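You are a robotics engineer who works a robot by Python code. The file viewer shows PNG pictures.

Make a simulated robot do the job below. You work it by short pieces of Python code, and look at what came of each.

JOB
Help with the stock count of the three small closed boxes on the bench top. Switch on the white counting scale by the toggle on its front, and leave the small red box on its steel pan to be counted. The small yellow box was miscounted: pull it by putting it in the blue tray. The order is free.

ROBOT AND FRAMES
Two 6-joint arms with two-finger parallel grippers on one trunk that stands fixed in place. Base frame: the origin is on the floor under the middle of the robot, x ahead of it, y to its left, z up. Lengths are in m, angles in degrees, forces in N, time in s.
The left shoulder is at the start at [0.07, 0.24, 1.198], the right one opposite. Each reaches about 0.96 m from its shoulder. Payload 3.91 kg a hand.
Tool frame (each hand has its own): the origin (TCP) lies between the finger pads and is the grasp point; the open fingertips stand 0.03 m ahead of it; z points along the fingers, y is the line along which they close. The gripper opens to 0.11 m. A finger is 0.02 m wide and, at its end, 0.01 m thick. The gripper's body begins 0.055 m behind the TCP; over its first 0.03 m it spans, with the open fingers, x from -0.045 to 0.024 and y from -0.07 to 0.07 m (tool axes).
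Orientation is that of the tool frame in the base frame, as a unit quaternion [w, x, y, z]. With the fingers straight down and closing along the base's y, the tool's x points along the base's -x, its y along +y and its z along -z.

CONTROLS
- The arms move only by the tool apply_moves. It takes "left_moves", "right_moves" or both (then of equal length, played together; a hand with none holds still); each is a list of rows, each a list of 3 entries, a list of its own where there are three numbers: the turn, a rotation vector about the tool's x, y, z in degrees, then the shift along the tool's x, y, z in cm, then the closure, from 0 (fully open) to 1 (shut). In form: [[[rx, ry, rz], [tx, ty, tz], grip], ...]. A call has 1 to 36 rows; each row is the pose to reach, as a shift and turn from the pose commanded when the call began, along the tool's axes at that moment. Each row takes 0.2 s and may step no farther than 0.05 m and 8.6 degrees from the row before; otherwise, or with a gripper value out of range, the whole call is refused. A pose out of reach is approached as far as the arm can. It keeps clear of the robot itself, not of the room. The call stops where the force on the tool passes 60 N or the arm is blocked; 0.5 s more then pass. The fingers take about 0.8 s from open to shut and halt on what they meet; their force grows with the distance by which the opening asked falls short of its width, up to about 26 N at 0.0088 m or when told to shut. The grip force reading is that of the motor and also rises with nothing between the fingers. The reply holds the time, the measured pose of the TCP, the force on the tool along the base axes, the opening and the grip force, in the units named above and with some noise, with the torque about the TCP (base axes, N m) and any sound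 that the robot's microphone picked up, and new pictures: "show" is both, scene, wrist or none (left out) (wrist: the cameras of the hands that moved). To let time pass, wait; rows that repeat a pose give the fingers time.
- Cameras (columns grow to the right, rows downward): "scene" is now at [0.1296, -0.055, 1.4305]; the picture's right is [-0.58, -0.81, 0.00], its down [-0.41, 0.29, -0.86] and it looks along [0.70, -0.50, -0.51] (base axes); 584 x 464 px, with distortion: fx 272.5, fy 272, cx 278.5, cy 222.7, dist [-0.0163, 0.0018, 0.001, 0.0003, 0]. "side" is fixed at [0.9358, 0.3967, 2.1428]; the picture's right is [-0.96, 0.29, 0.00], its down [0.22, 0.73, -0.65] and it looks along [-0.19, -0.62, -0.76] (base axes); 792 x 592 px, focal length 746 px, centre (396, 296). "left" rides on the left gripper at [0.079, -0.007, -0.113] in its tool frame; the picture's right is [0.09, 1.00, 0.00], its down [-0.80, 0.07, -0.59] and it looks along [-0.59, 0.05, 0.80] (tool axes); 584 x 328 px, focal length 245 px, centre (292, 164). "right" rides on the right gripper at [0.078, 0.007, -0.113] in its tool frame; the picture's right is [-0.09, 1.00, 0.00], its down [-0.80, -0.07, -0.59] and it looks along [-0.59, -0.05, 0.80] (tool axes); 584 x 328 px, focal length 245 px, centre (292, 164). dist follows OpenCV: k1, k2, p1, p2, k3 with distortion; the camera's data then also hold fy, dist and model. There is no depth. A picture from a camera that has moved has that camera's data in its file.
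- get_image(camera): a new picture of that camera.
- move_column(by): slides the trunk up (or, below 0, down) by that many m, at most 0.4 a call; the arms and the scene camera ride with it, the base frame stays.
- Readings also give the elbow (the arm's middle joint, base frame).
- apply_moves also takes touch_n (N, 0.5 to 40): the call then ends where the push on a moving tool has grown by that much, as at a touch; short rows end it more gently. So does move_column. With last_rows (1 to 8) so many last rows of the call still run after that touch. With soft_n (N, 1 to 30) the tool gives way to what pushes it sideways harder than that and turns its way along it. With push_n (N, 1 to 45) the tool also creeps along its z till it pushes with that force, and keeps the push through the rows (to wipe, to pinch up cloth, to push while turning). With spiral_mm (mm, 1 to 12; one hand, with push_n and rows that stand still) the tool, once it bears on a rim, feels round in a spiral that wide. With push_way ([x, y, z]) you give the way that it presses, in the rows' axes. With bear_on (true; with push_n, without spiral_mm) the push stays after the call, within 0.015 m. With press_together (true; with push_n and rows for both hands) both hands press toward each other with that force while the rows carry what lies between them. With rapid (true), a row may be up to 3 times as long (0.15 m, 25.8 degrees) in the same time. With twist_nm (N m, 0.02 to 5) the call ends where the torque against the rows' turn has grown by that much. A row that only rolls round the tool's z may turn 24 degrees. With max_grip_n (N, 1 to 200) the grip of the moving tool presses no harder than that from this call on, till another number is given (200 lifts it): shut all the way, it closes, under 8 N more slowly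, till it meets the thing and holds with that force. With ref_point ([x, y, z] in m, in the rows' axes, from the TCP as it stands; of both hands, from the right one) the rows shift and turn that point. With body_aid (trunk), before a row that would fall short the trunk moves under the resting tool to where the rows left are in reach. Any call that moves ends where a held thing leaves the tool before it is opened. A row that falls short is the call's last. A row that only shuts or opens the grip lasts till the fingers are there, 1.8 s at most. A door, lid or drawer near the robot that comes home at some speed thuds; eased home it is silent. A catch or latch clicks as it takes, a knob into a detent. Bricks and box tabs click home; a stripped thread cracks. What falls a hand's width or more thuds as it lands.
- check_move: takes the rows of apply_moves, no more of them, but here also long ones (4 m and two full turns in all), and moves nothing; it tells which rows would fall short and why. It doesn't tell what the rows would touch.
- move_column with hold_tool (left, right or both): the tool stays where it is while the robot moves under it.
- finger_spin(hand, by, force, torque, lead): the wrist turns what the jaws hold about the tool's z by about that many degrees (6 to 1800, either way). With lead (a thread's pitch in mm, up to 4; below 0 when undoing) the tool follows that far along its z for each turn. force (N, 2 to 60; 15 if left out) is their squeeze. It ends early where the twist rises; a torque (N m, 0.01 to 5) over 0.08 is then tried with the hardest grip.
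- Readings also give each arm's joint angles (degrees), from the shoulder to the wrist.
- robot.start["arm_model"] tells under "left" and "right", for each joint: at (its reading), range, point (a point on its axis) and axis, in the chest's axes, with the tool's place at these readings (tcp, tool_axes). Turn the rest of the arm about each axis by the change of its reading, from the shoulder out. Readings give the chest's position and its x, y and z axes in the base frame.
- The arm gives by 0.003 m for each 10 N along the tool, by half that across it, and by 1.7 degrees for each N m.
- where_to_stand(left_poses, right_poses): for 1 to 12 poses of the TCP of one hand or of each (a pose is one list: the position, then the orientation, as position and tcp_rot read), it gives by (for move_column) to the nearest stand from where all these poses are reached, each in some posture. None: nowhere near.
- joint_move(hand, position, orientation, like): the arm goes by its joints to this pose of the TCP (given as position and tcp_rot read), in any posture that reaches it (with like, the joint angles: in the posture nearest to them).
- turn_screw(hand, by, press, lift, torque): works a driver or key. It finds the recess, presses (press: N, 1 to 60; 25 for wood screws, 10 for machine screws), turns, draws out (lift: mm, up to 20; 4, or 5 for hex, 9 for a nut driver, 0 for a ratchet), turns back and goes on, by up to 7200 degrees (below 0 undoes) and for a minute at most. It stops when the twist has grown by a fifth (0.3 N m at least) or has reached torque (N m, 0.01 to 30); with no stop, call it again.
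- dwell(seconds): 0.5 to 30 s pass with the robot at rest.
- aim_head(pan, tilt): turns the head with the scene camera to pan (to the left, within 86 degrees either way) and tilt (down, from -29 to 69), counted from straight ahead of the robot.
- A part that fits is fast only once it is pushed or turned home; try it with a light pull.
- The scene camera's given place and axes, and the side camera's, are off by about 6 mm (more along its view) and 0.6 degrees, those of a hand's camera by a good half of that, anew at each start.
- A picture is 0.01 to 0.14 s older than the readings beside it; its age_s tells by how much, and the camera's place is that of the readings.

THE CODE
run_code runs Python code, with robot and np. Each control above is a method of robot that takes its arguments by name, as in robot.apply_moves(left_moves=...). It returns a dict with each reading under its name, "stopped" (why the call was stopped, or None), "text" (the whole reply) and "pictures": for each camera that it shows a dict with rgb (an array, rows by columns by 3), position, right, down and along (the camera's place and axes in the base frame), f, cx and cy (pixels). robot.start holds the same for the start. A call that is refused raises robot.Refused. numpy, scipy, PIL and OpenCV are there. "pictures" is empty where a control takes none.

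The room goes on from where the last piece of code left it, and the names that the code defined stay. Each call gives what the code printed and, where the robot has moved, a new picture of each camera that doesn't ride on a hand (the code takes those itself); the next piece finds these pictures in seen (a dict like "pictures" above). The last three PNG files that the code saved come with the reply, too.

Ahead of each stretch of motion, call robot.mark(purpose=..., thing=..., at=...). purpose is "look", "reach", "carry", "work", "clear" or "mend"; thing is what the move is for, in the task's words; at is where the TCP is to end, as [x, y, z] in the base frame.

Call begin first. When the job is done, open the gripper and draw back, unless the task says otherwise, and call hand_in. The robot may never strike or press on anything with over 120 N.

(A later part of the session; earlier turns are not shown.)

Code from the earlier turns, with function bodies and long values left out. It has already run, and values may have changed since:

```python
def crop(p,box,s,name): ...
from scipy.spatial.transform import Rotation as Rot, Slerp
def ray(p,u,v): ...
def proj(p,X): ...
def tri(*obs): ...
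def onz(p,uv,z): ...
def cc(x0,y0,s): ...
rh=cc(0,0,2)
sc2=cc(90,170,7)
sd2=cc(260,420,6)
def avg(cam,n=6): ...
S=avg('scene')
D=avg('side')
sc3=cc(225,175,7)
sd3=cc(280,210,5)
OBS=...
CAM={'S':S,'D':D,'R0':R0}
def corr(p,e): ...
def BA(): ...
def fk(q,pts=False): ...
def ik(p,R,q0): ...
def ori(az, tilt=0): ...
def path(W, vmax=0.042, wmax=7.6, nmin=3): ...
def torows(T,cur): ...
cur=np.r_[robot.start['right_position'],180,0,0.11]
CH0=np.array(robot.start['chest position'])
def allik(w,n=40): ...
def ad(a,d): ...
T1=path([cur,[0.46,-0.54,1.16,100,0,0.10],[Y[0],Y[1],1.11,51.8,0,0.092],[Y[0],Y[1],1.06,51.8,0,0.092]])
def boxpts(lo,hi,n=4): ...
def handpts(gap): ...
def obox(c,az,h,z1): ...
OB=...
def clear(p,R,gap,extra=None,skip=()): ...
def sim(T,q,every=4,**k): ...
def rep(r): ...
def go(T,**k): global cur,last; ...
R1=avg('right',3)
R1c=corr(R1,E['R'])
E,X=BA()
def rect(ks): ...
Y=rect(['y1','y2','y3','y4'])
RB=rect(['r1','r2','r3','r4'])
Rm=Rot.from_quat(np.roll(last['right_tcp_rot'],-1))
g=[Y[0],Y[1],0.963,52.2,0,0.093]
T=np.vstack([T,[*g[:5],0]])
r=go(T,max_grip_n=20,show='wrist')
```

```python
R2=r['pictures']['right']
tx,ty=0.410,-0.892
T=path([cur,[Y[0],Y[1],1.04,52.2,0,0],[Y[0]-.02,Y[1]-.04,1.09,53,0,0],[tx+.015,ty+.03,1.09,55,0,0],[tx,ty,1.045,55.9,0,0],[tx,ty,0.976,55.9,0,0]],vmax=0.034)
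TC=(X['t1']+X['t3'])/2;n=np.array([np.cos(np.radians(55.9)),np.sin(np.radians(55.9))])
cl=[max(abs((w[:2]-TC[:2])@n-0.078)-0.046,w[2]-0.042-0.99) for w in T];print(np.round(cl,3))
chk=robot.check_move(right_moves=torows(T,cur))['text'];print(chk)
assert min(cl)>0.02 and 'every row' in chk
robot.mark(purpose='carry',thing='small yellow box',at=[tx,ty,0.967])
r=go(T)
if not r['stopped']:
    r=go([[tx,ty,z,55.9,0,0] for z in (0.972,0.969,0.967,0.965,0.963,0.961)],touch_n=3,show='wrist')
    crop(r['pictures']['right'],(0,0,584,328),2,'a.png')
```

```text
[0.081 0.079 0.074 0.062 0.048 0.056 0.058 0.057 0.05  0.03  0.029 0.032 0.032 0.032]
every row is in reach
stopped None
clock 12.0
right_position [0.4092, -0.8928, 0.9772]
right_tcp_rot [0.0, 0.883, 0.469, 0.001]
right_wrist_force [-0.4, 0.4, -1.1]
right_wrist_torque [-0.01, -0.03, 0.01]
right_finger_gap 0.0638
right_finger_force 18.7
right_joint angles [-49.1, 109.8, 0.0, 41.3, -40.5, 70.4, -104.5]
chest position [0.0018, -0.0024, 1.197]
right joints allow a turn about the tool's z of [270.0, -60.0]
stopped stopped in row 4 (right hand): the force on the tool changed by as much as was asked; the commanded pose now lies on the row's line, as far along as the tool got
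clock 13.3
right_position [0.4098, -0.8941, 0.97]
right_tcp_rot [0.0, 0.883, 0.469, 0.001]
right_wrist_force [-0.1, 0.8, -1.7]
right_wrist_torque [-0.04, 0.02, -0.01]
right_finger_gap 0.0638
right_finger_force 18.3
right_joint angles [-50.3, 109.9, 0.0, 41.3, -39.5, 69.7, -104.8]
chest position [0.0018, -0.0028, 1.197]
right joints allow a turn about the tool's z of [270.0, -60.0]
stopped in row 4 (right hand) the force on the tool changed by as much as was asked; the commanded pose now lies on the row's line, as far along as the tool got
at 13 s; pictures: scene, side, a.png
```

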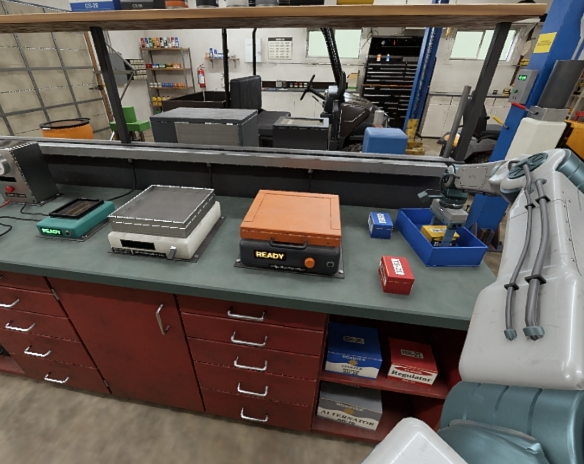

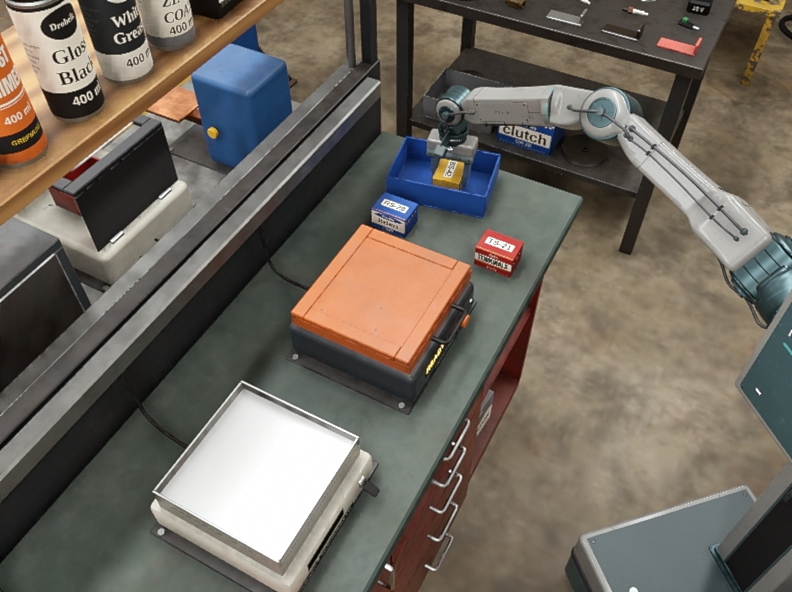

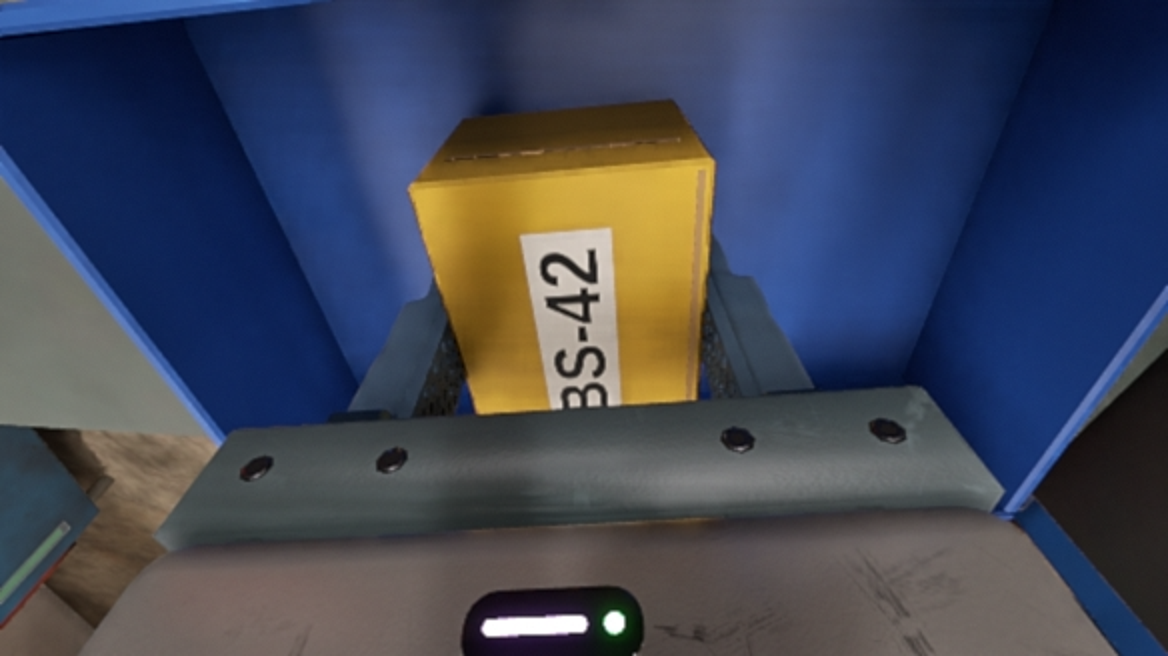

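```python
cur[:3]=last['right_position']
robot.mark(purpose='clear',thing='small yellow box',at=[tx,ty,1.208])
w=cur.copy();w[2]-=0.0015;w2=w.copy();w2[5]=0.094
r=go([w,w2])
if r['right_finger_gap']>0.085:
    last=r=robot.move_column(by=0.24);rep(r)
    print(r['trunk travel left (down, up)'])
    R3=avg('right',3);crop(R3,(0,0,584,328),2,'a.png')
```

```text
stopped None
clock 14.9
right_position [0.4094, -0.8927, 0.969]
right_tcp_rot [0.0, 0.883, 0.469, 0.0]
right_wrist_force [-0.8, 0.2, -0.3]
right_wrist_torque [-0.01, -0.01, 0.0]
right_finger_gap 0.0937
right_finger_force 0.1
right_joint angles [-50.8, 110.1, 0.0, 41.1, -39.0, 69.6, -105.0]
chest position [0.0017, -0.0021, 1.197]
right joints allow a turn about the tool's z of [270.0, -60.0]
stopped None
clock 18.4
right_position [0.4102, -0.8926, 1.2098]
right_tcp_rot [0.0, 0.883, 0.469, 0.0]
right_wrist_force [0.5, 1.0, 0.0]
right_wrist_torque [-0.02, 0.02, -0.01]
right_finger_gap 0.0937
right_finger_force 0.1
right_joint angles [-50.6, 110.0, 0.0, 41.3, -39.2, 69.6, -104.8]
chest position [0.0026, -0.0017, 1.4369]
[-0.933, 0.007]
at 18 s; pictures: scene, side, a.png
```

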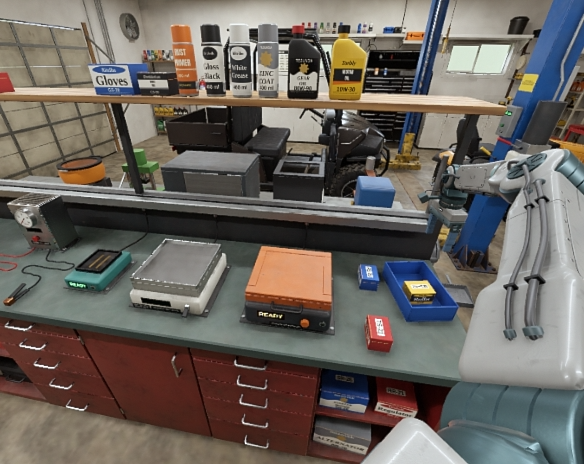

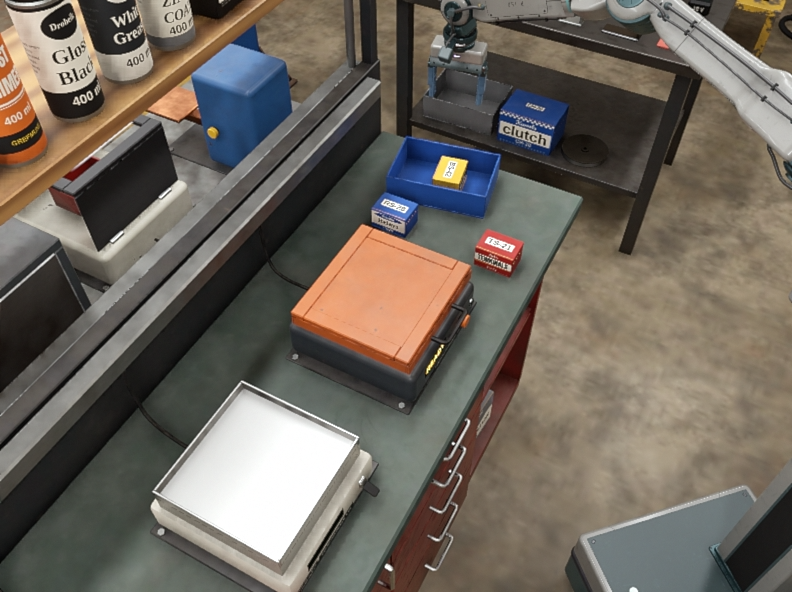

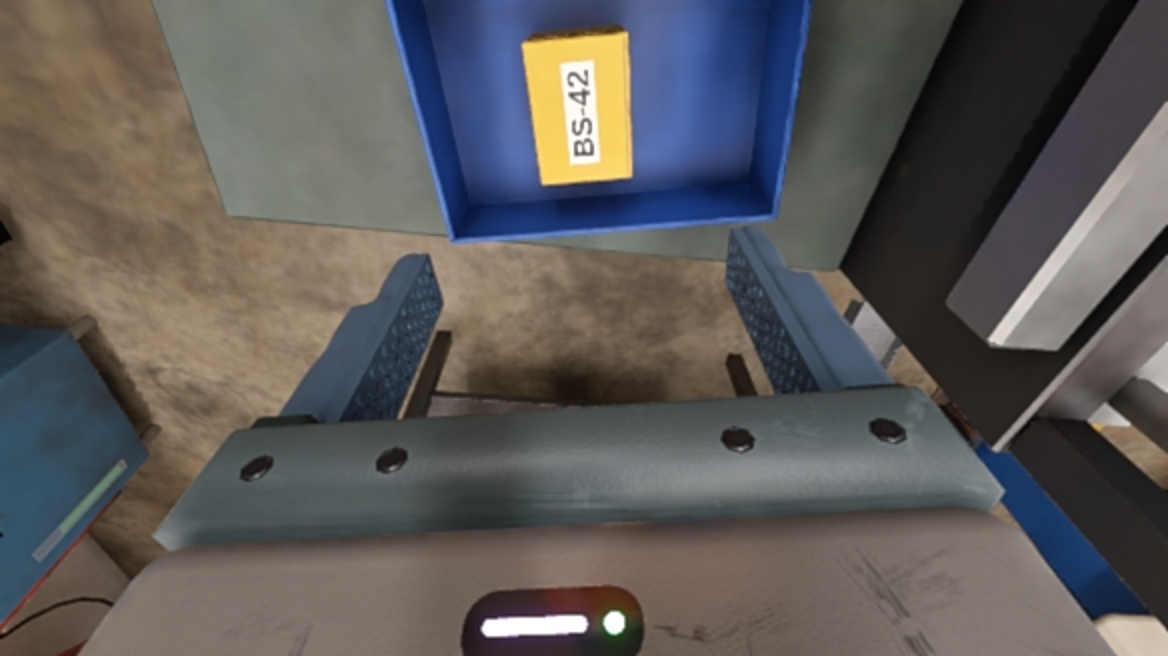

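```python
CH=np.array(last['chest position']);qn=np.array(last['right_joint angles']);print(fk(qn)[0],last['right_position'])
AZ=-45.0;dv=np.array([np.cos(np.radians(AZ)),np.sin(np.radians(AZ)),0])
OB['bench']=obox(ad(.5,.925),45,(.97,.3),.9225);OB['red']=obox(RB,-45,(.044,.032),.977);OB['orange']=obox((.6865-.012,-.52+.012),45,(.143,.152),1.053)
for off,z in((0,1.025),(0.01,1.03),(0.02,1.035)):
    Pp=np.r_[RB[:2]+dv[:2]*off,z];qp,e=ik(Pp,ori(AZ,55),[-13,53,0,104,-16,-50,-86])
    print(Pp,np.round(qp),round(e,3),[float(clear(*fk(qn+(qp-qn)*u),.094)[1]) for u in np.linspace(0,1,13)])
g=[*(RB[:2]-dv[:2]*.006),.958,AZ,55,.094]
held=ori(0,55).inv().apply(boxpts([-.038,-.032,-.036],[.05,.032,.019]))
q,_=ik(np.array(g[:3]),ori(AZ,55),[-33,53,0,104,-16,-50,-86])
TCARRY=lambda g,e:path([[*g[:5],0],[*ad(-.171,.70),1.015,AZ,55,0],[*ad(-.08,.61),1.07,AZ,55,0],[*ad(.2,.63),1.17,-38,55,0],[e[0]-.02,e[1],1.15,e[3],55,0],e])
q=sim(TCARRY(g,[.935,-.222,1.075,-20,55,0]),q,2,extra=held,skip=['red'])
```

```text
[ 0.4095 -0.8934  1.2111] [0.4102, -0.8926, 1.2098]
[ 0.3882 -0.629   1.025 ] [-44.  74.   0. 113.  -9. -58. -69.] 0.0 [0.193, 0.143, 0.1, 0.064, 0.042, 0.05, 0.043, 0.038, 0.031, 0.027, 0.027, 0.021, 0.027]
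[ 0.3952 -0.6361  1.03  ] [-44.  76.   0. 112.  -8. -57. -68.] 0.0 [0.193, 0.144, 0.102, 0.068, 0.047, 0.055, 0.049, 0.045, 0.038, 0.034, 0.035, 0.028, 0.031]
[ 0.4023 -0.6432  1.035 ] [-43.  78.   0. 111.  -7. -57. -67.] 0.0 [0.193, 0.146, 0.105, 0.072, 0.053, 0.06, 0.056, 0.052, 0.045, 0.041, 0.042, 0.037, 0.036]
0 [ 0.38 -0.62  0.97] [-35  57 108 -15 -53 -83] 0.0 bench 0.015
2 [ 0.37 -0.58  1.03] [-41  66 120 -12 -65 -78] 0.0 orange 0.069
4 [ 0.39 -0.51  1.06] [-31  51 129 -12 -75 -96] 0.0 orange 0.026
6 [ 0.43 -0.44  1.09] [ -16   31  132  -16  -83 -121] 0.0 orange 0.016
8 [ 0.49 -0.39  1.12] [  -3   14  130  -23  -85 -140] 0.0 orange 0.035
10 [ 0.55 -0.35  1.14] [   7    1  123  -30  -84 -151] 0.0 orange 0.056
12 [ 0.62 -0.31  1.16] [  16   -5  114  -33  -81 -155] 0.0 orange 0.069
14 [ 0.7  -0.28  1.16] [  25   -7  101  -33  -76 -155] 0.0 orange 0.073
16 [ 0.78 -0.26  1.16] [  34   -7   85  -31  -69 -154] 0.0 orange 0.094
18 [ 0.85 -0.24  1.14] [  43   -7   66  -30  -60 -151] 0.0 scale 0.108
20 [ 0.92 -0.22  1.11] [  54   -6   39  -33  -45 -143] 0.0 scale 0.07
22 [ 0.94 -0.22  1.08] [  61   -6   21  -40  -35 -133] 0.0 scale 0.039
at 18 s; pictures: none, as the robot has not moved
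```

```python
Pp=np.r_[RB[:2]+dv[:2]*0.012,1.03];qp,e=ik(Pp,ori(AZ,55),[-13,53,0,104,-16,-50,-86])
like=qp.copy();like[1]-=6;like[0]+=3
robot.mark(purpose='reach',thing='small red box',at=[float(v) for v in g[:3]])
last=r=robot.joint_move(hand='right',position=Pp.tolist(),orientation=np.roll(ori(AZ,55).as_quat(),1).tolist(),like=like.tolist());rep(r)
cur=np.r_[Pp,AZ,55,.094]
R4=avg('right',3);crop(R4,(0,0,584,328),2,'a.png')
for k in('r1','r2','r3','r4','b1','b2','b4','t4','t1','o3','op3'):print(k,(proj(corr(R4,E['R']),X[k])[0]+.5)*2)
print(np.roll(ori(AZ,55).as_quat(),1))
```

```text
stopped None
clock 22.0
right_position [0.3969, -0.636, 1.0302]
right_tcp_rot [0.177, 0.819, -0.341, 0.426]
right_wrist_force [0.4, 0.1, -1.1]
right_wrist_torque [-0.02, 0.05, -0.02]
right_finger_gap 0.0937
right_finger_force 0.1
right_joint angles [-43.6, 76.7, 0.0, 111.9, -8.1, -57.0, -67.1]
chest position [0.0008, 0.0013, 1.4367]
r1 [508.7167 285.5217]
r2 [664.8027 275.9588]
r3 [693.0456 508.4424]
r4 [510.9411 517.8246]
b1 [ 506.5675 -123.6609]
b2 [ 617.7731 -139.1006]
b4 [507.9482 -14.786 ]
t4 [863.982  152.0827]
t1 [ 681.4721 -193.4404]
o3 [-43.0947 342.5172]
op3 [332.3877 445.3347]
[ 0.1767  0.8195 -0.3394  0.4266]
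at 22 s; pictures: scene, side, a.png
```

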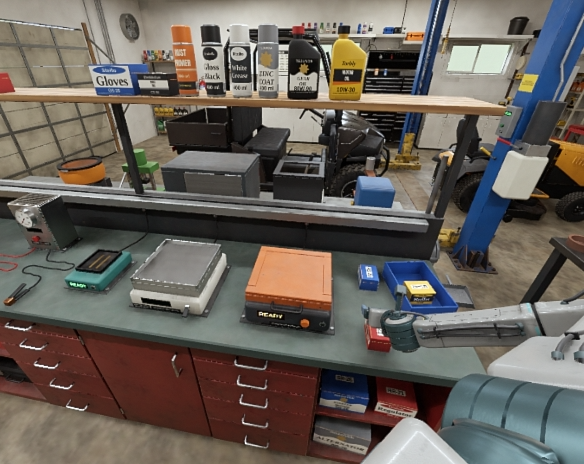

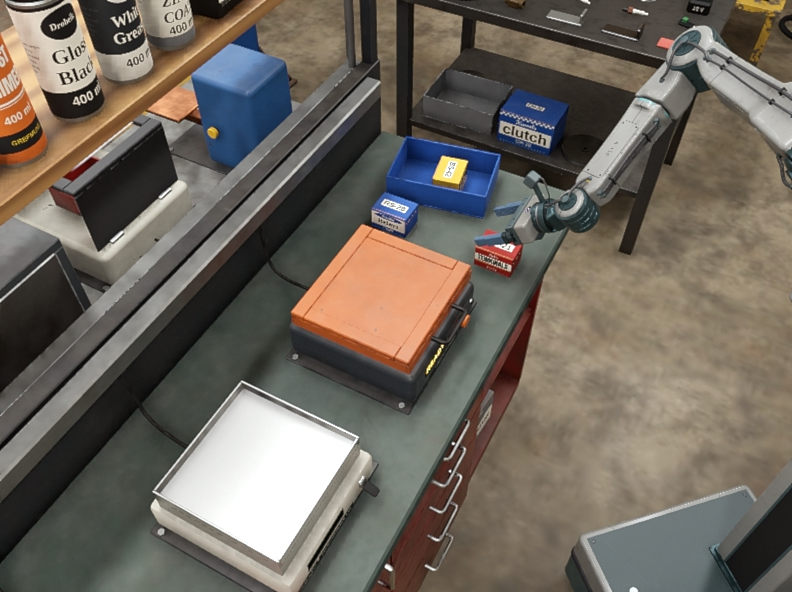

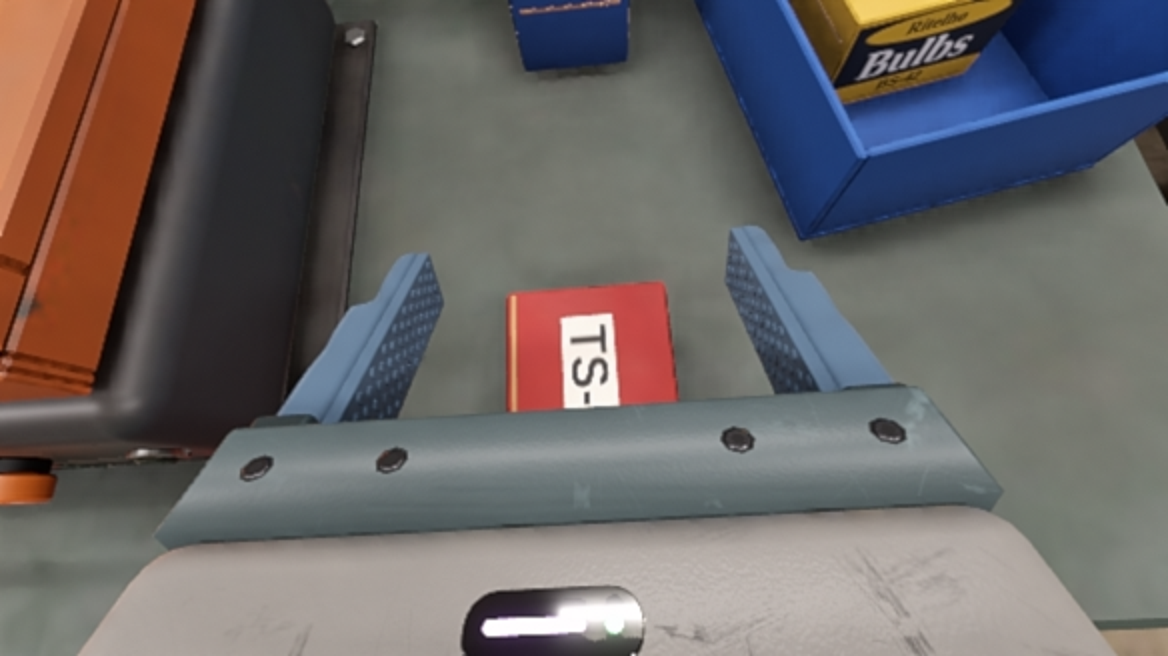

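```python
g=[*(RB[:2]-dv[:2]*.008),.958,AZ,55,.094]
cur[:3]=last['right_position']
T=path([cur,[*g[:2],1.0,AZ,55,.094],g],vmax=0.025)
sim(T,np.array(last['right_joint angles']),1)
chk=robot.check_move(right_moves=torows(T,cur))['text'];print(chk)
assert 'every row' in chk
robot.mark(purpose='reach',thing='small red box',at=[float(v) for v in g[:3]])
r=go(np.vstack([T,[*g[:5],0]]),show='wrist')
R5=r['pictures']['right'];crop(R5,(0,0,584,328),2,'a.png')
```

```text
0 [ 0.39 -0.63  1.02] [-42  73 112  -9 -57 -71] 0.0 red 0.026
1 [ 0.39 -0.63  1.01] [-40  68 111 -10 -56 -76] 0.0 red 0.016
2 [ 0.39 -0.63  0.99] [-37  62 109 -13 -55 -80] 0.0 red 0.015
3 [ 0.38 -0.62  0.98] [-35  58 107 -14 -53 -83] 0.0 red 0.015
4 [ 0.38 -0.62  0.96] [-34  55 106 -15 -52 -85] 0.0 red 0.015
5 [ 0.38 -0.62  0.96] [-34  54 105 -16 -51 -86] 0.0 bench 0.01
every row is in reach
stopped None
clock 25.9
right_position [0.3812, -0.6246, 0.9577]
right_tcp_rot [0.177, 0.82, -0.34, 0.425]
right_wrist_force [-0.3, 0.4, 0.5]
right_wrist_torque [0.03, 0.07, -0.04]
right_finger_gap 0.0637
right_finger_force 18.1
right_joint angles [-33.9, 54.6, 0.0, 104.8, -15.7, -51.0, -85.2]
chest position [0.0016, 0.0001, 1.4367]
right joints allow a turn about the tool's z of [250.0, -80.0]
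at 26 s; pictures: scene, side, a.png
```

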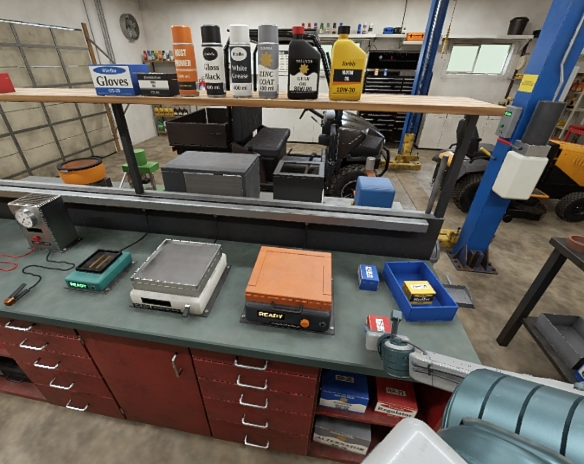

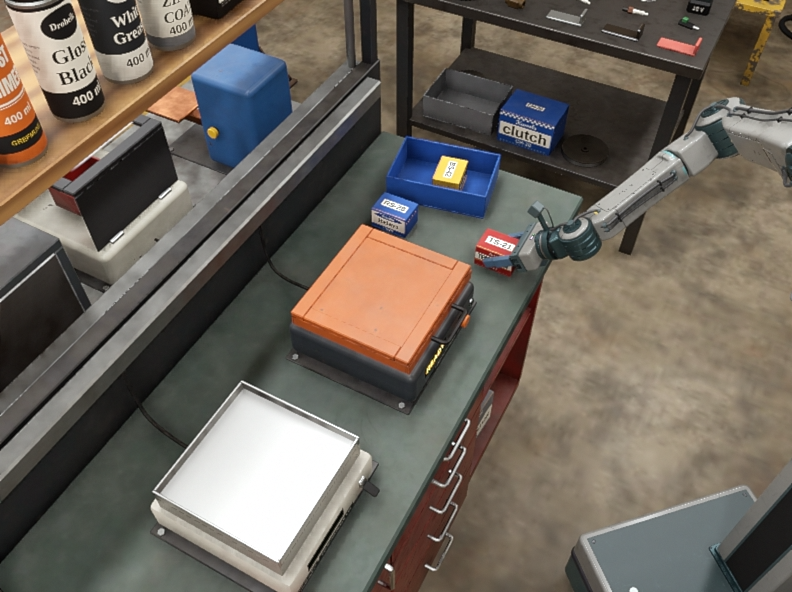

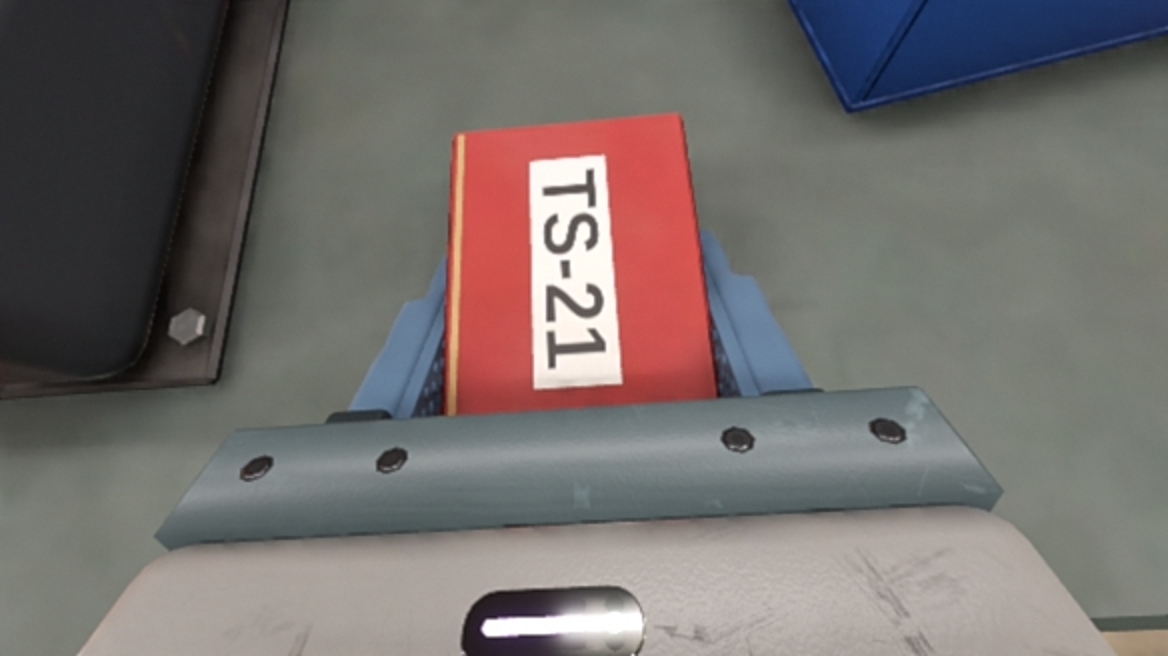

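```python
Dc=corr(D,E['D']);Sc=corr(S,E['S'])
def toad(p):return np.array([(p[0]+p[1])*.70711,(p[0]-p[1])*.70711,p[2]])
for a,b in (((560,505),(925,505)),((325,490),(830,662)),((592,622),(935,555))):print(toad(tri((Sc,sc3(*a)),(Dc,sd3(*b)))[0]))
for k in('o3','o4','op3','p1','p2','p3','p4','hinge','tip','plate'):print(k,toad(X[k]))
print('pan lip',tri((Sc,sc2(668,409)),(Dc,sd2(590,143))))
OB['orange']=obox(ad(.118,.851),45,(.138,.128),1.053)
OB['obody']=obox(ad(.118,.851),45,(.142,.142),1.015)
OB['ohandle']=obox(ad(.118,.71),45,(.055,.025),1.04)
held=ori(0,55).inv().apply(boxpts([-.037,-.032,-.036],[.052,.032,.019],6))
qn=np.array(last['right_joint angles'])
e=[.932,-.214,1.078,-18,55,0]
T=path([[*g[:5],0],[*ad(-.171,.70),1.02,AZ,55,0],[*ad(-.09,.615),1.085,AZ,55,0],[*ad(.18,.63),1.17,-38,55,0],[e[0]-.015,e[1],1.15,e[3],55,0],e],vmax=0.038)
q=sim(T,qn,1,extra=held,skip=['red'])
print(robot.check_move(right_moves=torows(np.vstack([T,[*e[:2],1.055,*e[3:]]]),cur))['text'])
```

```text
[0.0735 0.6944 1.026 ]
[0.1596 0.6931 1.0245]
[0.0574 0.6932 0.9755]
o3 [-0.0164  0.7256  1.052 ]
o4 [0.2521 0.7261 1.052 ]
op3 [-0.0394  0.7107  0.9223]
p1 [0.4176 0.7311 1.0426]
p2 [0.6549 0.7299 1.0428]
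p3 [0.6553 0.9678 1.0427]
p4 [0.4183 0.966  1.0428]
hinge [0.4519 0.7079 0.9682]
tip [0.4517 0.6777 0.9484]
plate [0.3898 0.7104 0.9221]
pan lip (array([ 0.8139, -0.2218,  1.0223]), [0.0008, 0.0008])
0 [ 0.38 -0.62  0.97] [-36  57 108 -15 -53 -83] 0.0 bench 0.014
1 [ 0.38 -0.61  1.  ] [-39  63 112 -13 -57 -78] 0.0 bench 0.04
2 [ 0.37 -0.59  1.03] [-43  69 119 -11 -63 -73] 0.0 bench 0.07
3 [ 0.37 -0.56  1.05] [-42  69 125 -10 -69 -75] 0.0 obody 0.069
4 [ 0.38 -0.53  1.07] [-36  62 129 -10 -74 -85] 0.0 obody 0.055
5 [ 0.39 -0.5   1.08] [-29  52 132 -10 -79 -98] 0.0 obody 0.047
6 [ 0.41 -0.47  1.1 ] [ -21   42  133  -12  -82 -111] 0.0 orange 0.049
7 [ 0.44 -0.44  1.11] [ -14   32  133  -15  -85 -122] 0.0 ohandle 0.05
8 [ 0.46 -0.42  1.12] [  -8   23  132  -18  -87 -132] 0.0 ohandle 0.049
9 [ 0.49 -0.39  1.13] [  -2   15  131  -22  -87 -140] 0.0 ohandle 0.059
10 [ 0.52 -0.37  1.14] [   3    9  128  -25  -87 -146] 0.0 orange 0.067
11 [ 0.55 -0.35  1.15] [   7    3  124  -28  -85 -151] 0.0 orange 0.069
12 [ 0.58 -0.33  1.16] [  12   -1  120  -30  -84 -153] 0.0 orange 0.07
13 [ 0.61 -0.32  1.16] [  16   -3  115  -31  -82 -155] 0.0 orange 0.071
14 [ 0.65 -0.3   1.16] [  19   -5  110  -32  -79 -156] 0.0 orange 0.072
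15 [ 0.68 -0.29  1.16] [  23   -6  104  -32  -77 -156] 0.0 orange 0.073
16 [ 0.72 -0.27  1.16] [  27   -7   97  -31  -74 -156] 0.0 orange 0.078
17 [ 0.75 -0.26  1.16] [  31   -7   90  -30  -71 -155] 0.0 orange 0.09
18 [ 0.79 -0.25  1.16] [  35   -7   83  -30  -67 -155] 0.0 orange 0.105
19 [ 0.82 -0.24  1.15] [  39   -7   74  -29  -63 -154] 0.0 orange 0.113
20 [ 0.86 -0.23  1.14] [  44   -7   64  -29  -58 -152] 0.0 scale 0.106
21 [ 0.89 -0.22  1.13] [  49   -6   53  -29  -52 -150] 0.0 scale 0.091
22 [ 0.92 -0.22  1.11] [  53   -6   40  -31  -45 -146] 0.0 scale 0.071
23 [ 0.93 -0.21  1.09] [  57   -6   31  -34  -39 -141] 0.0 scale 0.053
24 [ 0.93 -0.21  1.08] [  58   -6   26  -36  -36 -138] 0.0 scale 0.042
every row is in reach
at 26 s; pictures: scene, side
```

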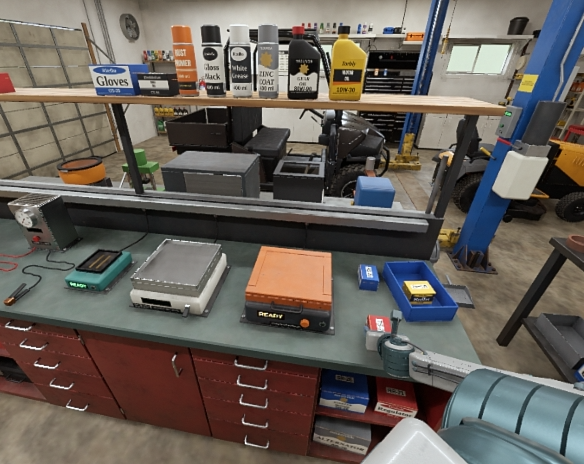

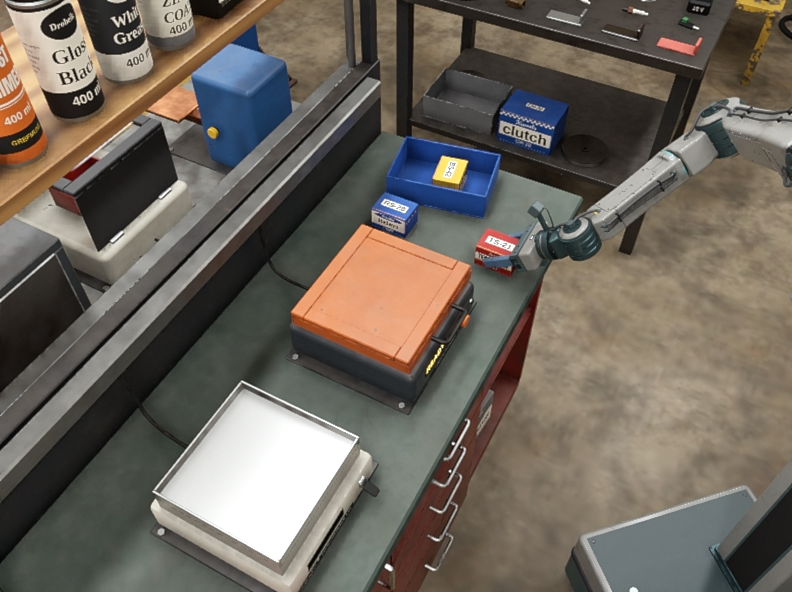

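```python
robot.mark(purpose='carry',thing='small red box',at=[e[0],e[1],1.064])
r=go(T,show='wrist')
R6=avg('right',3);crop(R6,(0,0,584,328),2,'a.png')
crop(robot.get_image(camera='side')['pictures']['side'],(140,360,420,592),4,'b.png')
```

```text
stopped None
clock 32.4
right_position [0.9307, -0.2151, 1.0774]
right_tcp_rot [0.073, 0.876, -0.138, 0.456]
right_wrist_force [0.2, -0.3, -1.6]
right_wrist_torque [0.0, 0.02, -0.01]
right_finger_gap 0.0637
right_finger_force 18.5
right_joint angles [56.8, -5.5, 0.0, 29.6, -34.1, -37.7, -140.9]
chest position [0.0052, 0.0025, 1.4378]
right joints allow a turn about the tool's z of [310.0, -30.0]
at 32 s; pictures: scene, side, a.png, b.png
```

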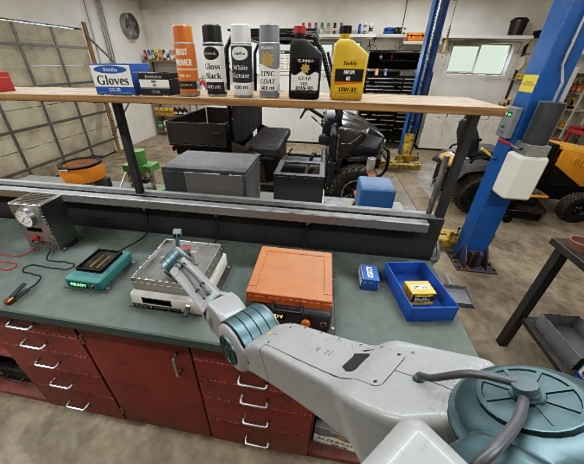

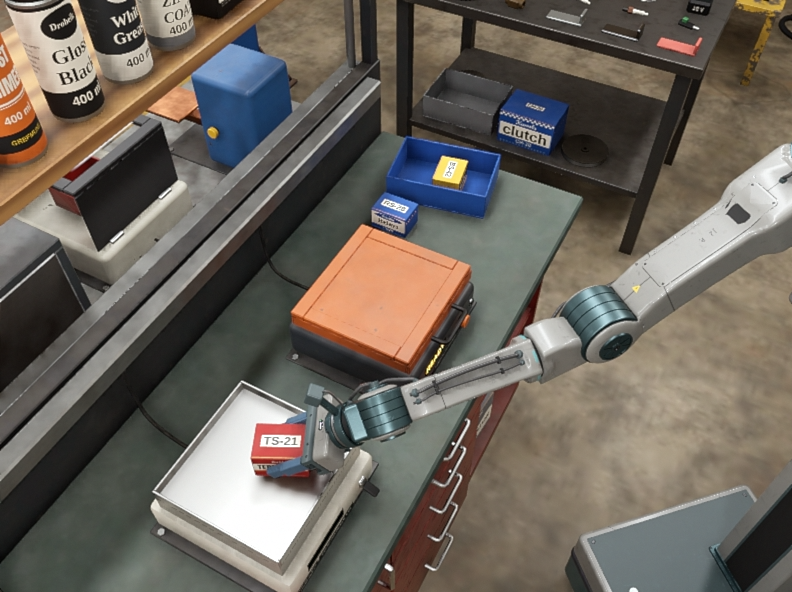

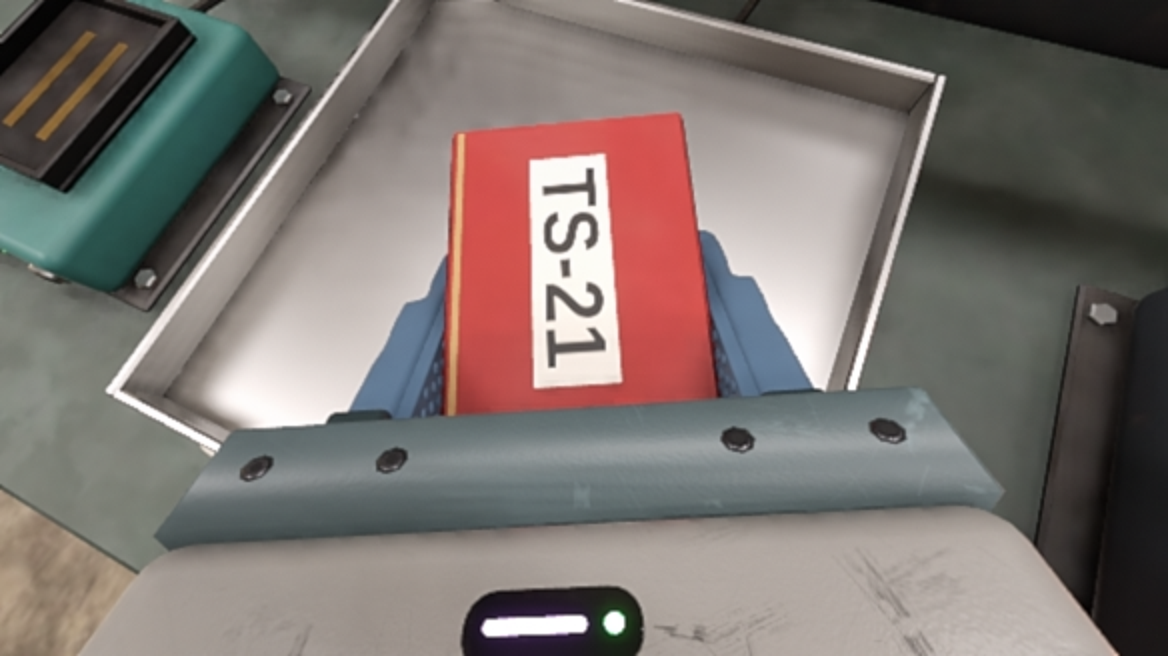

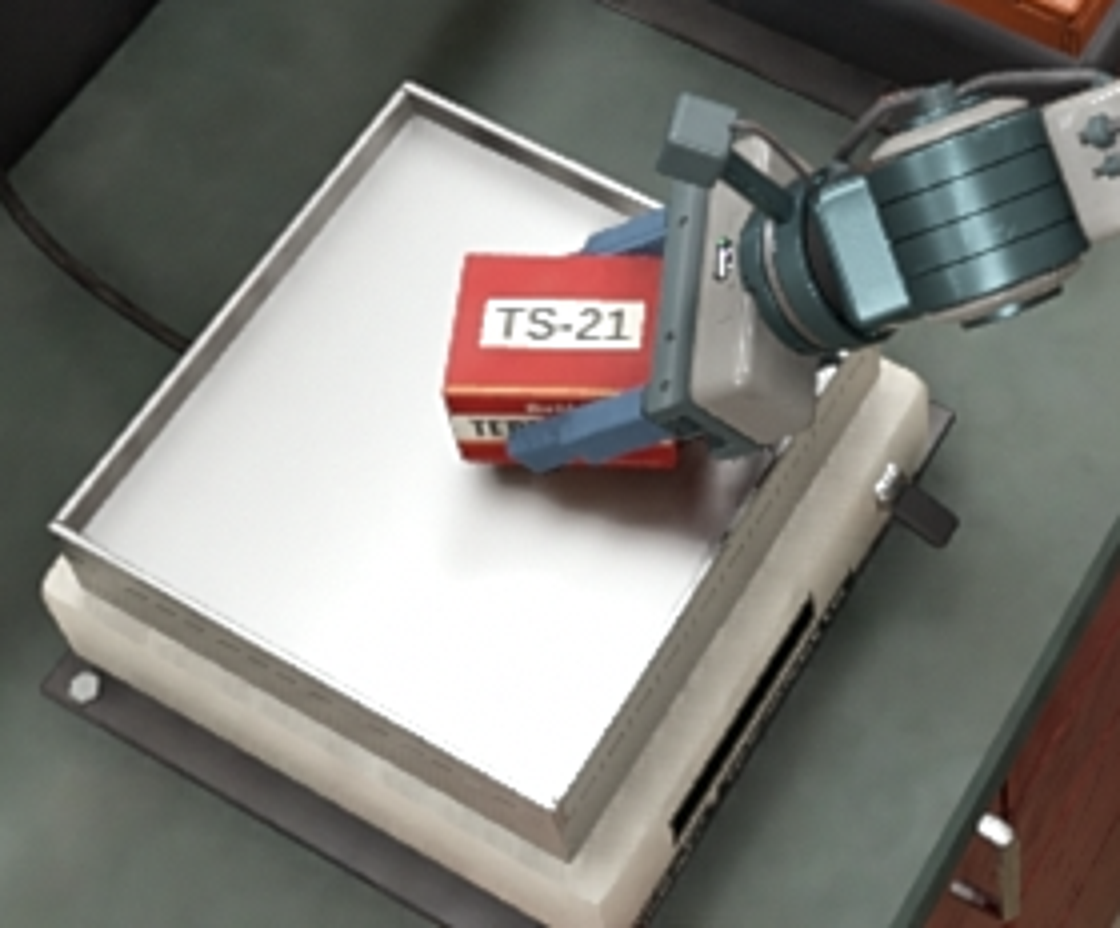

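```python
R6c=corr(R6,E['R']);sd4=cc(140,360,4)
print(tri((R6c,rh(944,75)),(Dc,sd4(406,84))),tri((R6c,rh(107,389)),(Dc,sd4(556,810))))
print(tri((R6c,rh(908,112)),(Dc,sd4(415,114))))
H=ori(-18,55).apply(boxpts([-.045,-.07,-.085],[-.045,.07,-.055],2))+[.934,-.214,1.057]
print(np.array([toad(h) for h in H[::1]]))
```

```text
(array([ 0.9815, -0.3847,  1.0473]), [0.0011, 0.0011]) (array([ 0.9799, -0.0511,  1.0469]), [0.0006, 0.0006])
(array([ 0.9809, -0.379 ,  1.0311]), [0.0014, 0.0014])
[[0.5282 0.6949 1.0689]
 [0.5393 0.7168 1.0517]
 [0.5282 0.6949 1.0689]
 [0.5393 0.7168 1.0517]
 [0.4034 0.7585 1.0689]
 [0.4146 0.7804 1.0517]
 [0.4034 0.7585 1.0689]
 [0.4146 0.7804 1.0517]]
at 32 s; pictures: none, as the robot has not moved
```

```python
r=go([[*e[:2],z,*e[3:]] for z in (1.073,1.069,1.066,1.064,1.062,1.060,1.058,1.056)],touch_n=3,show='wrist')
crop(r['pictures']['right'],(0,0,584,328),2,'a.png')
```

```text
stopped stopped in row 7 (right hand): the force on the tool changed by as much as was asked; the commanded pose now lies on the row's line, as far along as the tool got
clock 34.3
right_position [0.9334, -0.2171, 1.0637]
right_tcp_rot [0.073, 0.877, -0.138, 0.455]
right_wrist_force [-1.7, -0.4, 0.5]
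right_wrist_torque [-0.09, 0.03, -0.09]
right_finger_gap 0.0637
right_finger_force 19.0
right_joint angles [58.3, -5.4, 0.0, 24.4, -36.8, -34.9, -137.4]
chest position [0.0049, 0.0024, 1.4378]
right joints allow a turn about the tool's z of [310.0, -30.0]
stopped in row 7 (right hand) the force on the tool changed by as much as was asked; the commanded pose now lies on the row's line, as far along as the tool got
at 34 s; pictures: scene, side, a.png
```

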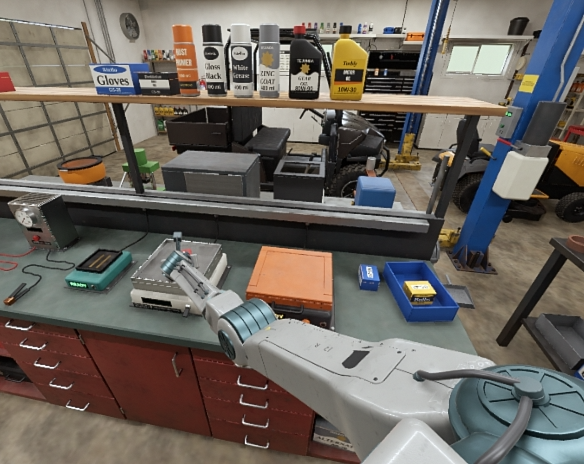

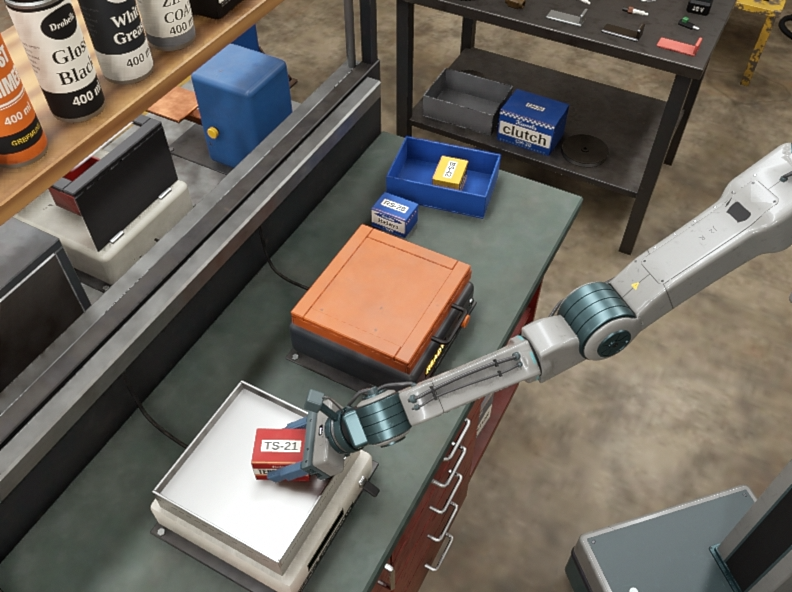

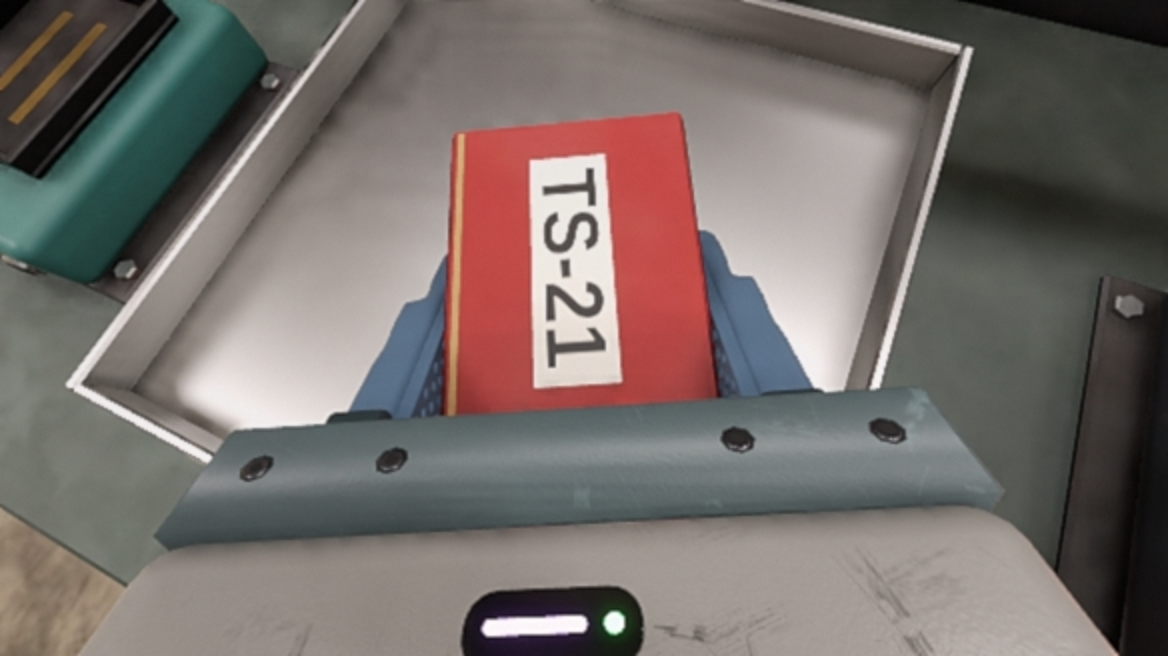

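```python
cur[:3]=last['right_position'];cur[2]-=0.001
w=cur.copy();w[5]=0.09
zt=ori(-18,55).apply([0,0,1])
OB['pan']=obox((.981,-.219),45,(.121,.121),1.047)
OB['red']=obox(cur[:3]+.008*np.array([.95,-.31,0]),-18,(.044,.032),1.083)
pre=[*ad(.453,.625),1.0,-45,48,0]
T=path([w,[*(w[:3]-zt*.075+[0,0,.025]),-18,55,.09],[*ad(.455,.615),1.125,-42,50,.09],pre],vmax=0.034)
gaps=np.clip((np.array([toad(t)[1] for t in T])-0.64)/(0.73-0.64),0,1)*0.09;T[:,5]=gaps
sim(T,np.array(last['right_joint angles']),1);print(gaps)
T=np.vstack([w,T])
chk=robot.check_move(right_moves=torows(T,cur))['text'];print(chk)
assert 'every row' in chk and min(clear(t[:3],ori(t[3],t[4]),t[5])[1] for t in T)>0.005
robot.mark(purpose='clear',thing='small red box',at=[float(v) for v in w[:3]])
r=go(T[:1])
assert r['right_finger_gap']>0.085
robot.mark(purpose='reach',thing='toggle of the white counting scale',at=[float(v) for v in pre[:3]])
r=go(T[1:],show='wrist')
R7=avg('right',5);crop(R7,(0,0,584,328),2,'a.png')
D7=avg('side',4);crop(D7,(300,420,460,560),6,'b.png')
crop(R7,(230,30,350,150),8,'c.png')
```

```text
0 [ 0.93 -0.21  1.07] [  56   -6   29  -35  -37 -140] 0.0 pan -0.001
1 [ 0.91 -0.21  1.09] [  51   -7   41  -33  -44 -145] 0.0 red 0.012
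2 [ 0.88 -0.2   1.11] [  47   -9   52  -33  -51 -147] 0.0 red 0.01
3 [ 0.86 -0.18  1.12] [  44  -11   60  -36  -57 -146] 0.0 red 0.033
4 [ 0.83 -0.17  1.13] [  41  -14   65  -41  -62 -144] 0.0 pan 0.054
5 [ 0.81 -0.15  1.13] [  39  -18   68  -47  -67 -140] 0.0 pan 0.058
6 [ 0.79 -0.13  1.11] [  37  -20   69  -52  -70 -135] 0.0 pan 0.067
7 [ 0.77 -0.12  1.09] [  36  -22   67  -56  -71 -129] 0.0 pan 0.069
8 [ 0.76 -0.12  1.06] [  35  -22   63  -58  -70 -124] 0.0 pan 0.071
9 [ 0.76 -0.12  1.03] [  35  -21   59  -58  -69 -119] 0.0 scale 0.064
10 [ 0.76 -0.12  1.01] [  35  -21   56  -59  -68 -116] 0.0 bench 0.06
11 [ 0.76 -0.12  1.  ] [  35  -20   54  -59  -67 -115] 0.0 bench 0.05
[0.09   0.09   0.09   0.09   0.0666 0.0367 0.01   0.     0.     0.     0.     0.    ]
right hand would fall short: row 8, 9, 10, 11, 12, 13 (row 8: the arm would meet the robot's body; short by 0.024 m and 4.0 degrees; the last pose is in reach with the trunk moved by -0.5 m; with body_aid the robot looks for a place from which the rows are in reach)
Traceback (most recent call last):
  File "code24", line 13, in <module>
    assert 'every row' in chk and min(clear(t[:3],ori(t[3],t[4]),t[5])[1] for t in T)>0.005
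           ^^^^^^^^^^^^^^^^^^^^^^^^^^^^^^^^^^^^^^^^^^^^^^^^^^^^^^^^^^^^^^^^^^^^^^^^^^^^^^^^
AssertionError
at 34 s; pictures: scene, side
```

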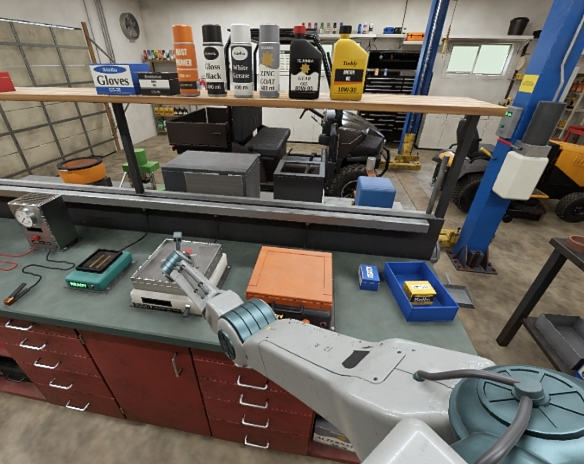

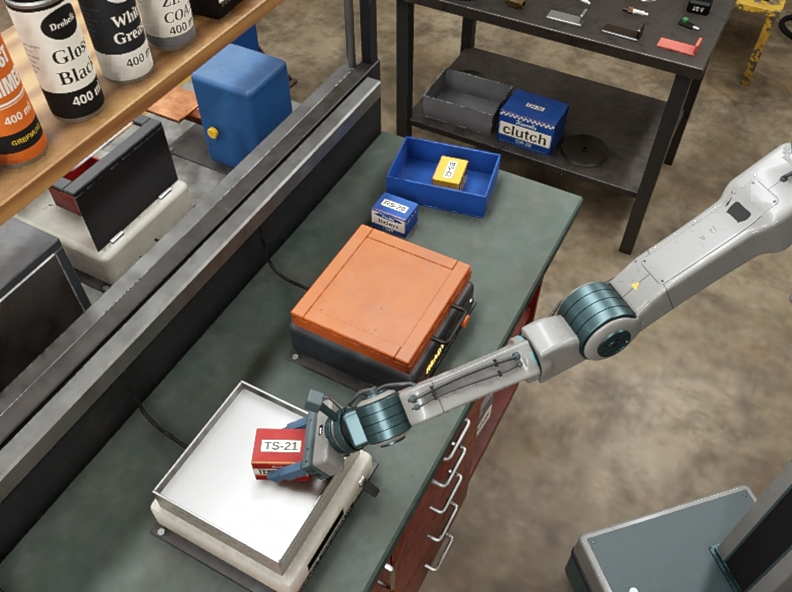

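```python
TA=-28
pre=[*ad(.445,.628),0.995,TA,48,0]
T=path([w,[*(w[:3]-zt*.075+[0,0,.025]),-18,55,.09],[*ad(.445,.618),1.12,TA,50,.09],pre],vmax=0.034)
T[:,5]=np.clip((np.array([toad(t)[1] for t in T])-0.64)/(0.73-0.64),0,1)*0.09
sim(T,np.array(last['right_joint angles']),1)
T=np.vstack([w,T])
chk=robot.check_move(right_moves=torows(np.vstack([T,[*ad(.445,.64),.955,TA,48,0],[*ad(.445,.66),1.01,TA,48,0],[*ad(.43,.60),1.05,TA+8,48,0]]),cur))['text'];print(chk)
assert 'every row' in chk and min(clear(t[:3],ori(t[3],t[4]),t[5])[1] for t in T[2:])>0.005
robot.mark(purpose='clear',thing='small red box',at=[float(v) for v in w[:3]])
r=go(T[:1])
assert r['right_finger_gap']>0.085
robot.mark(purpose='reach',thing='toggle of the white counting scale',at=[float(v) for v in pre[:3]])
r=go(T[1:],show='wrist')
R7=avg('right',5);crop(R7,(0,0,584,328),2,'a.png')
D7=avg('side',4);crop(D7,(300,420,460,560),6,'b.png')
crop(R7,(230,30,350,150),8,'c.png')
```

```text
0 [ 0.93 -0.21  1.07] [  56   -6   29  -35  -37 -140] 0.0 pan -0.001
1 [ 0.91 -0.21  1.09] [  51   -7   41  -32  -44 -145] 0.0 red 0.012
2 [ 0.88 -0.2   1.11] [  47   -8   52  -31  -50 -149] 0.0 red 0.01
3 [ 0.86 -0.19  1.12] [  43  -10   61  -32  -56 -150] 0.0 red 0.03
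4 [ 0.83 -0.17  1.13] [  40  -13   68  -35  -61 -151] 0.0 pan 0.052
5 [ 0.8  -0.15  1.12] [  37  -16   73  -39  -64 -150] 0.0 pan 0.053
6 [ 0.78 -0.14  1.11] [  34  -19   75  -42  -65 -148] 0.0 pan 0.057
7 [ 0.77 -0.13  1.08] [  31  -20   75  -44  -64 -145] 0.0 pan 0.056
8 [ 0.76 -0.13  1.05] [  30  -20   73  -46  -62 -143] 0.0 pan 0.058
9 [ 0.76 -0.13  1.02] [  29  -19   69  -46  -60 -140] 0.0 scale 0.048
10 [ 0.76 -0.13  1.  ] [  29  -18   67  -46  -58 -138] 0.0 scale 0.046
11 [ 0.76 -0.13  1.  ] [  29  -18   65  -47  -57 -137] 0.0 bench 0.045
right hand would fall short: row 8, 9, 10, 11, 12, 13, 14, 15, 16 (row 8: the arm would meet the robot's body; short by 0.018 m and 1.0 degrees; the last pose is in reach with the trunk moved by -0.4 m; with body_aid the robot looks for a place from which the rows are in reach)
Traceback (most recent call last):
  File "code25", line 9, in <module>
    assert 'every row' in chk and min(clear(t[:3],ori(t[3],t[4]),t[5])[1] for t in T[2:])>0.005
           ^^^^^^^^^^^^^^^^^^^^^^^^^^^^^^^^^^^^^^^^^^^^^^^^^^^^^^^^^^^^^^^^^^^^^^^^^^^^^^^^^^^^
AssertionError
at 34 s; pictures: scene, side
```

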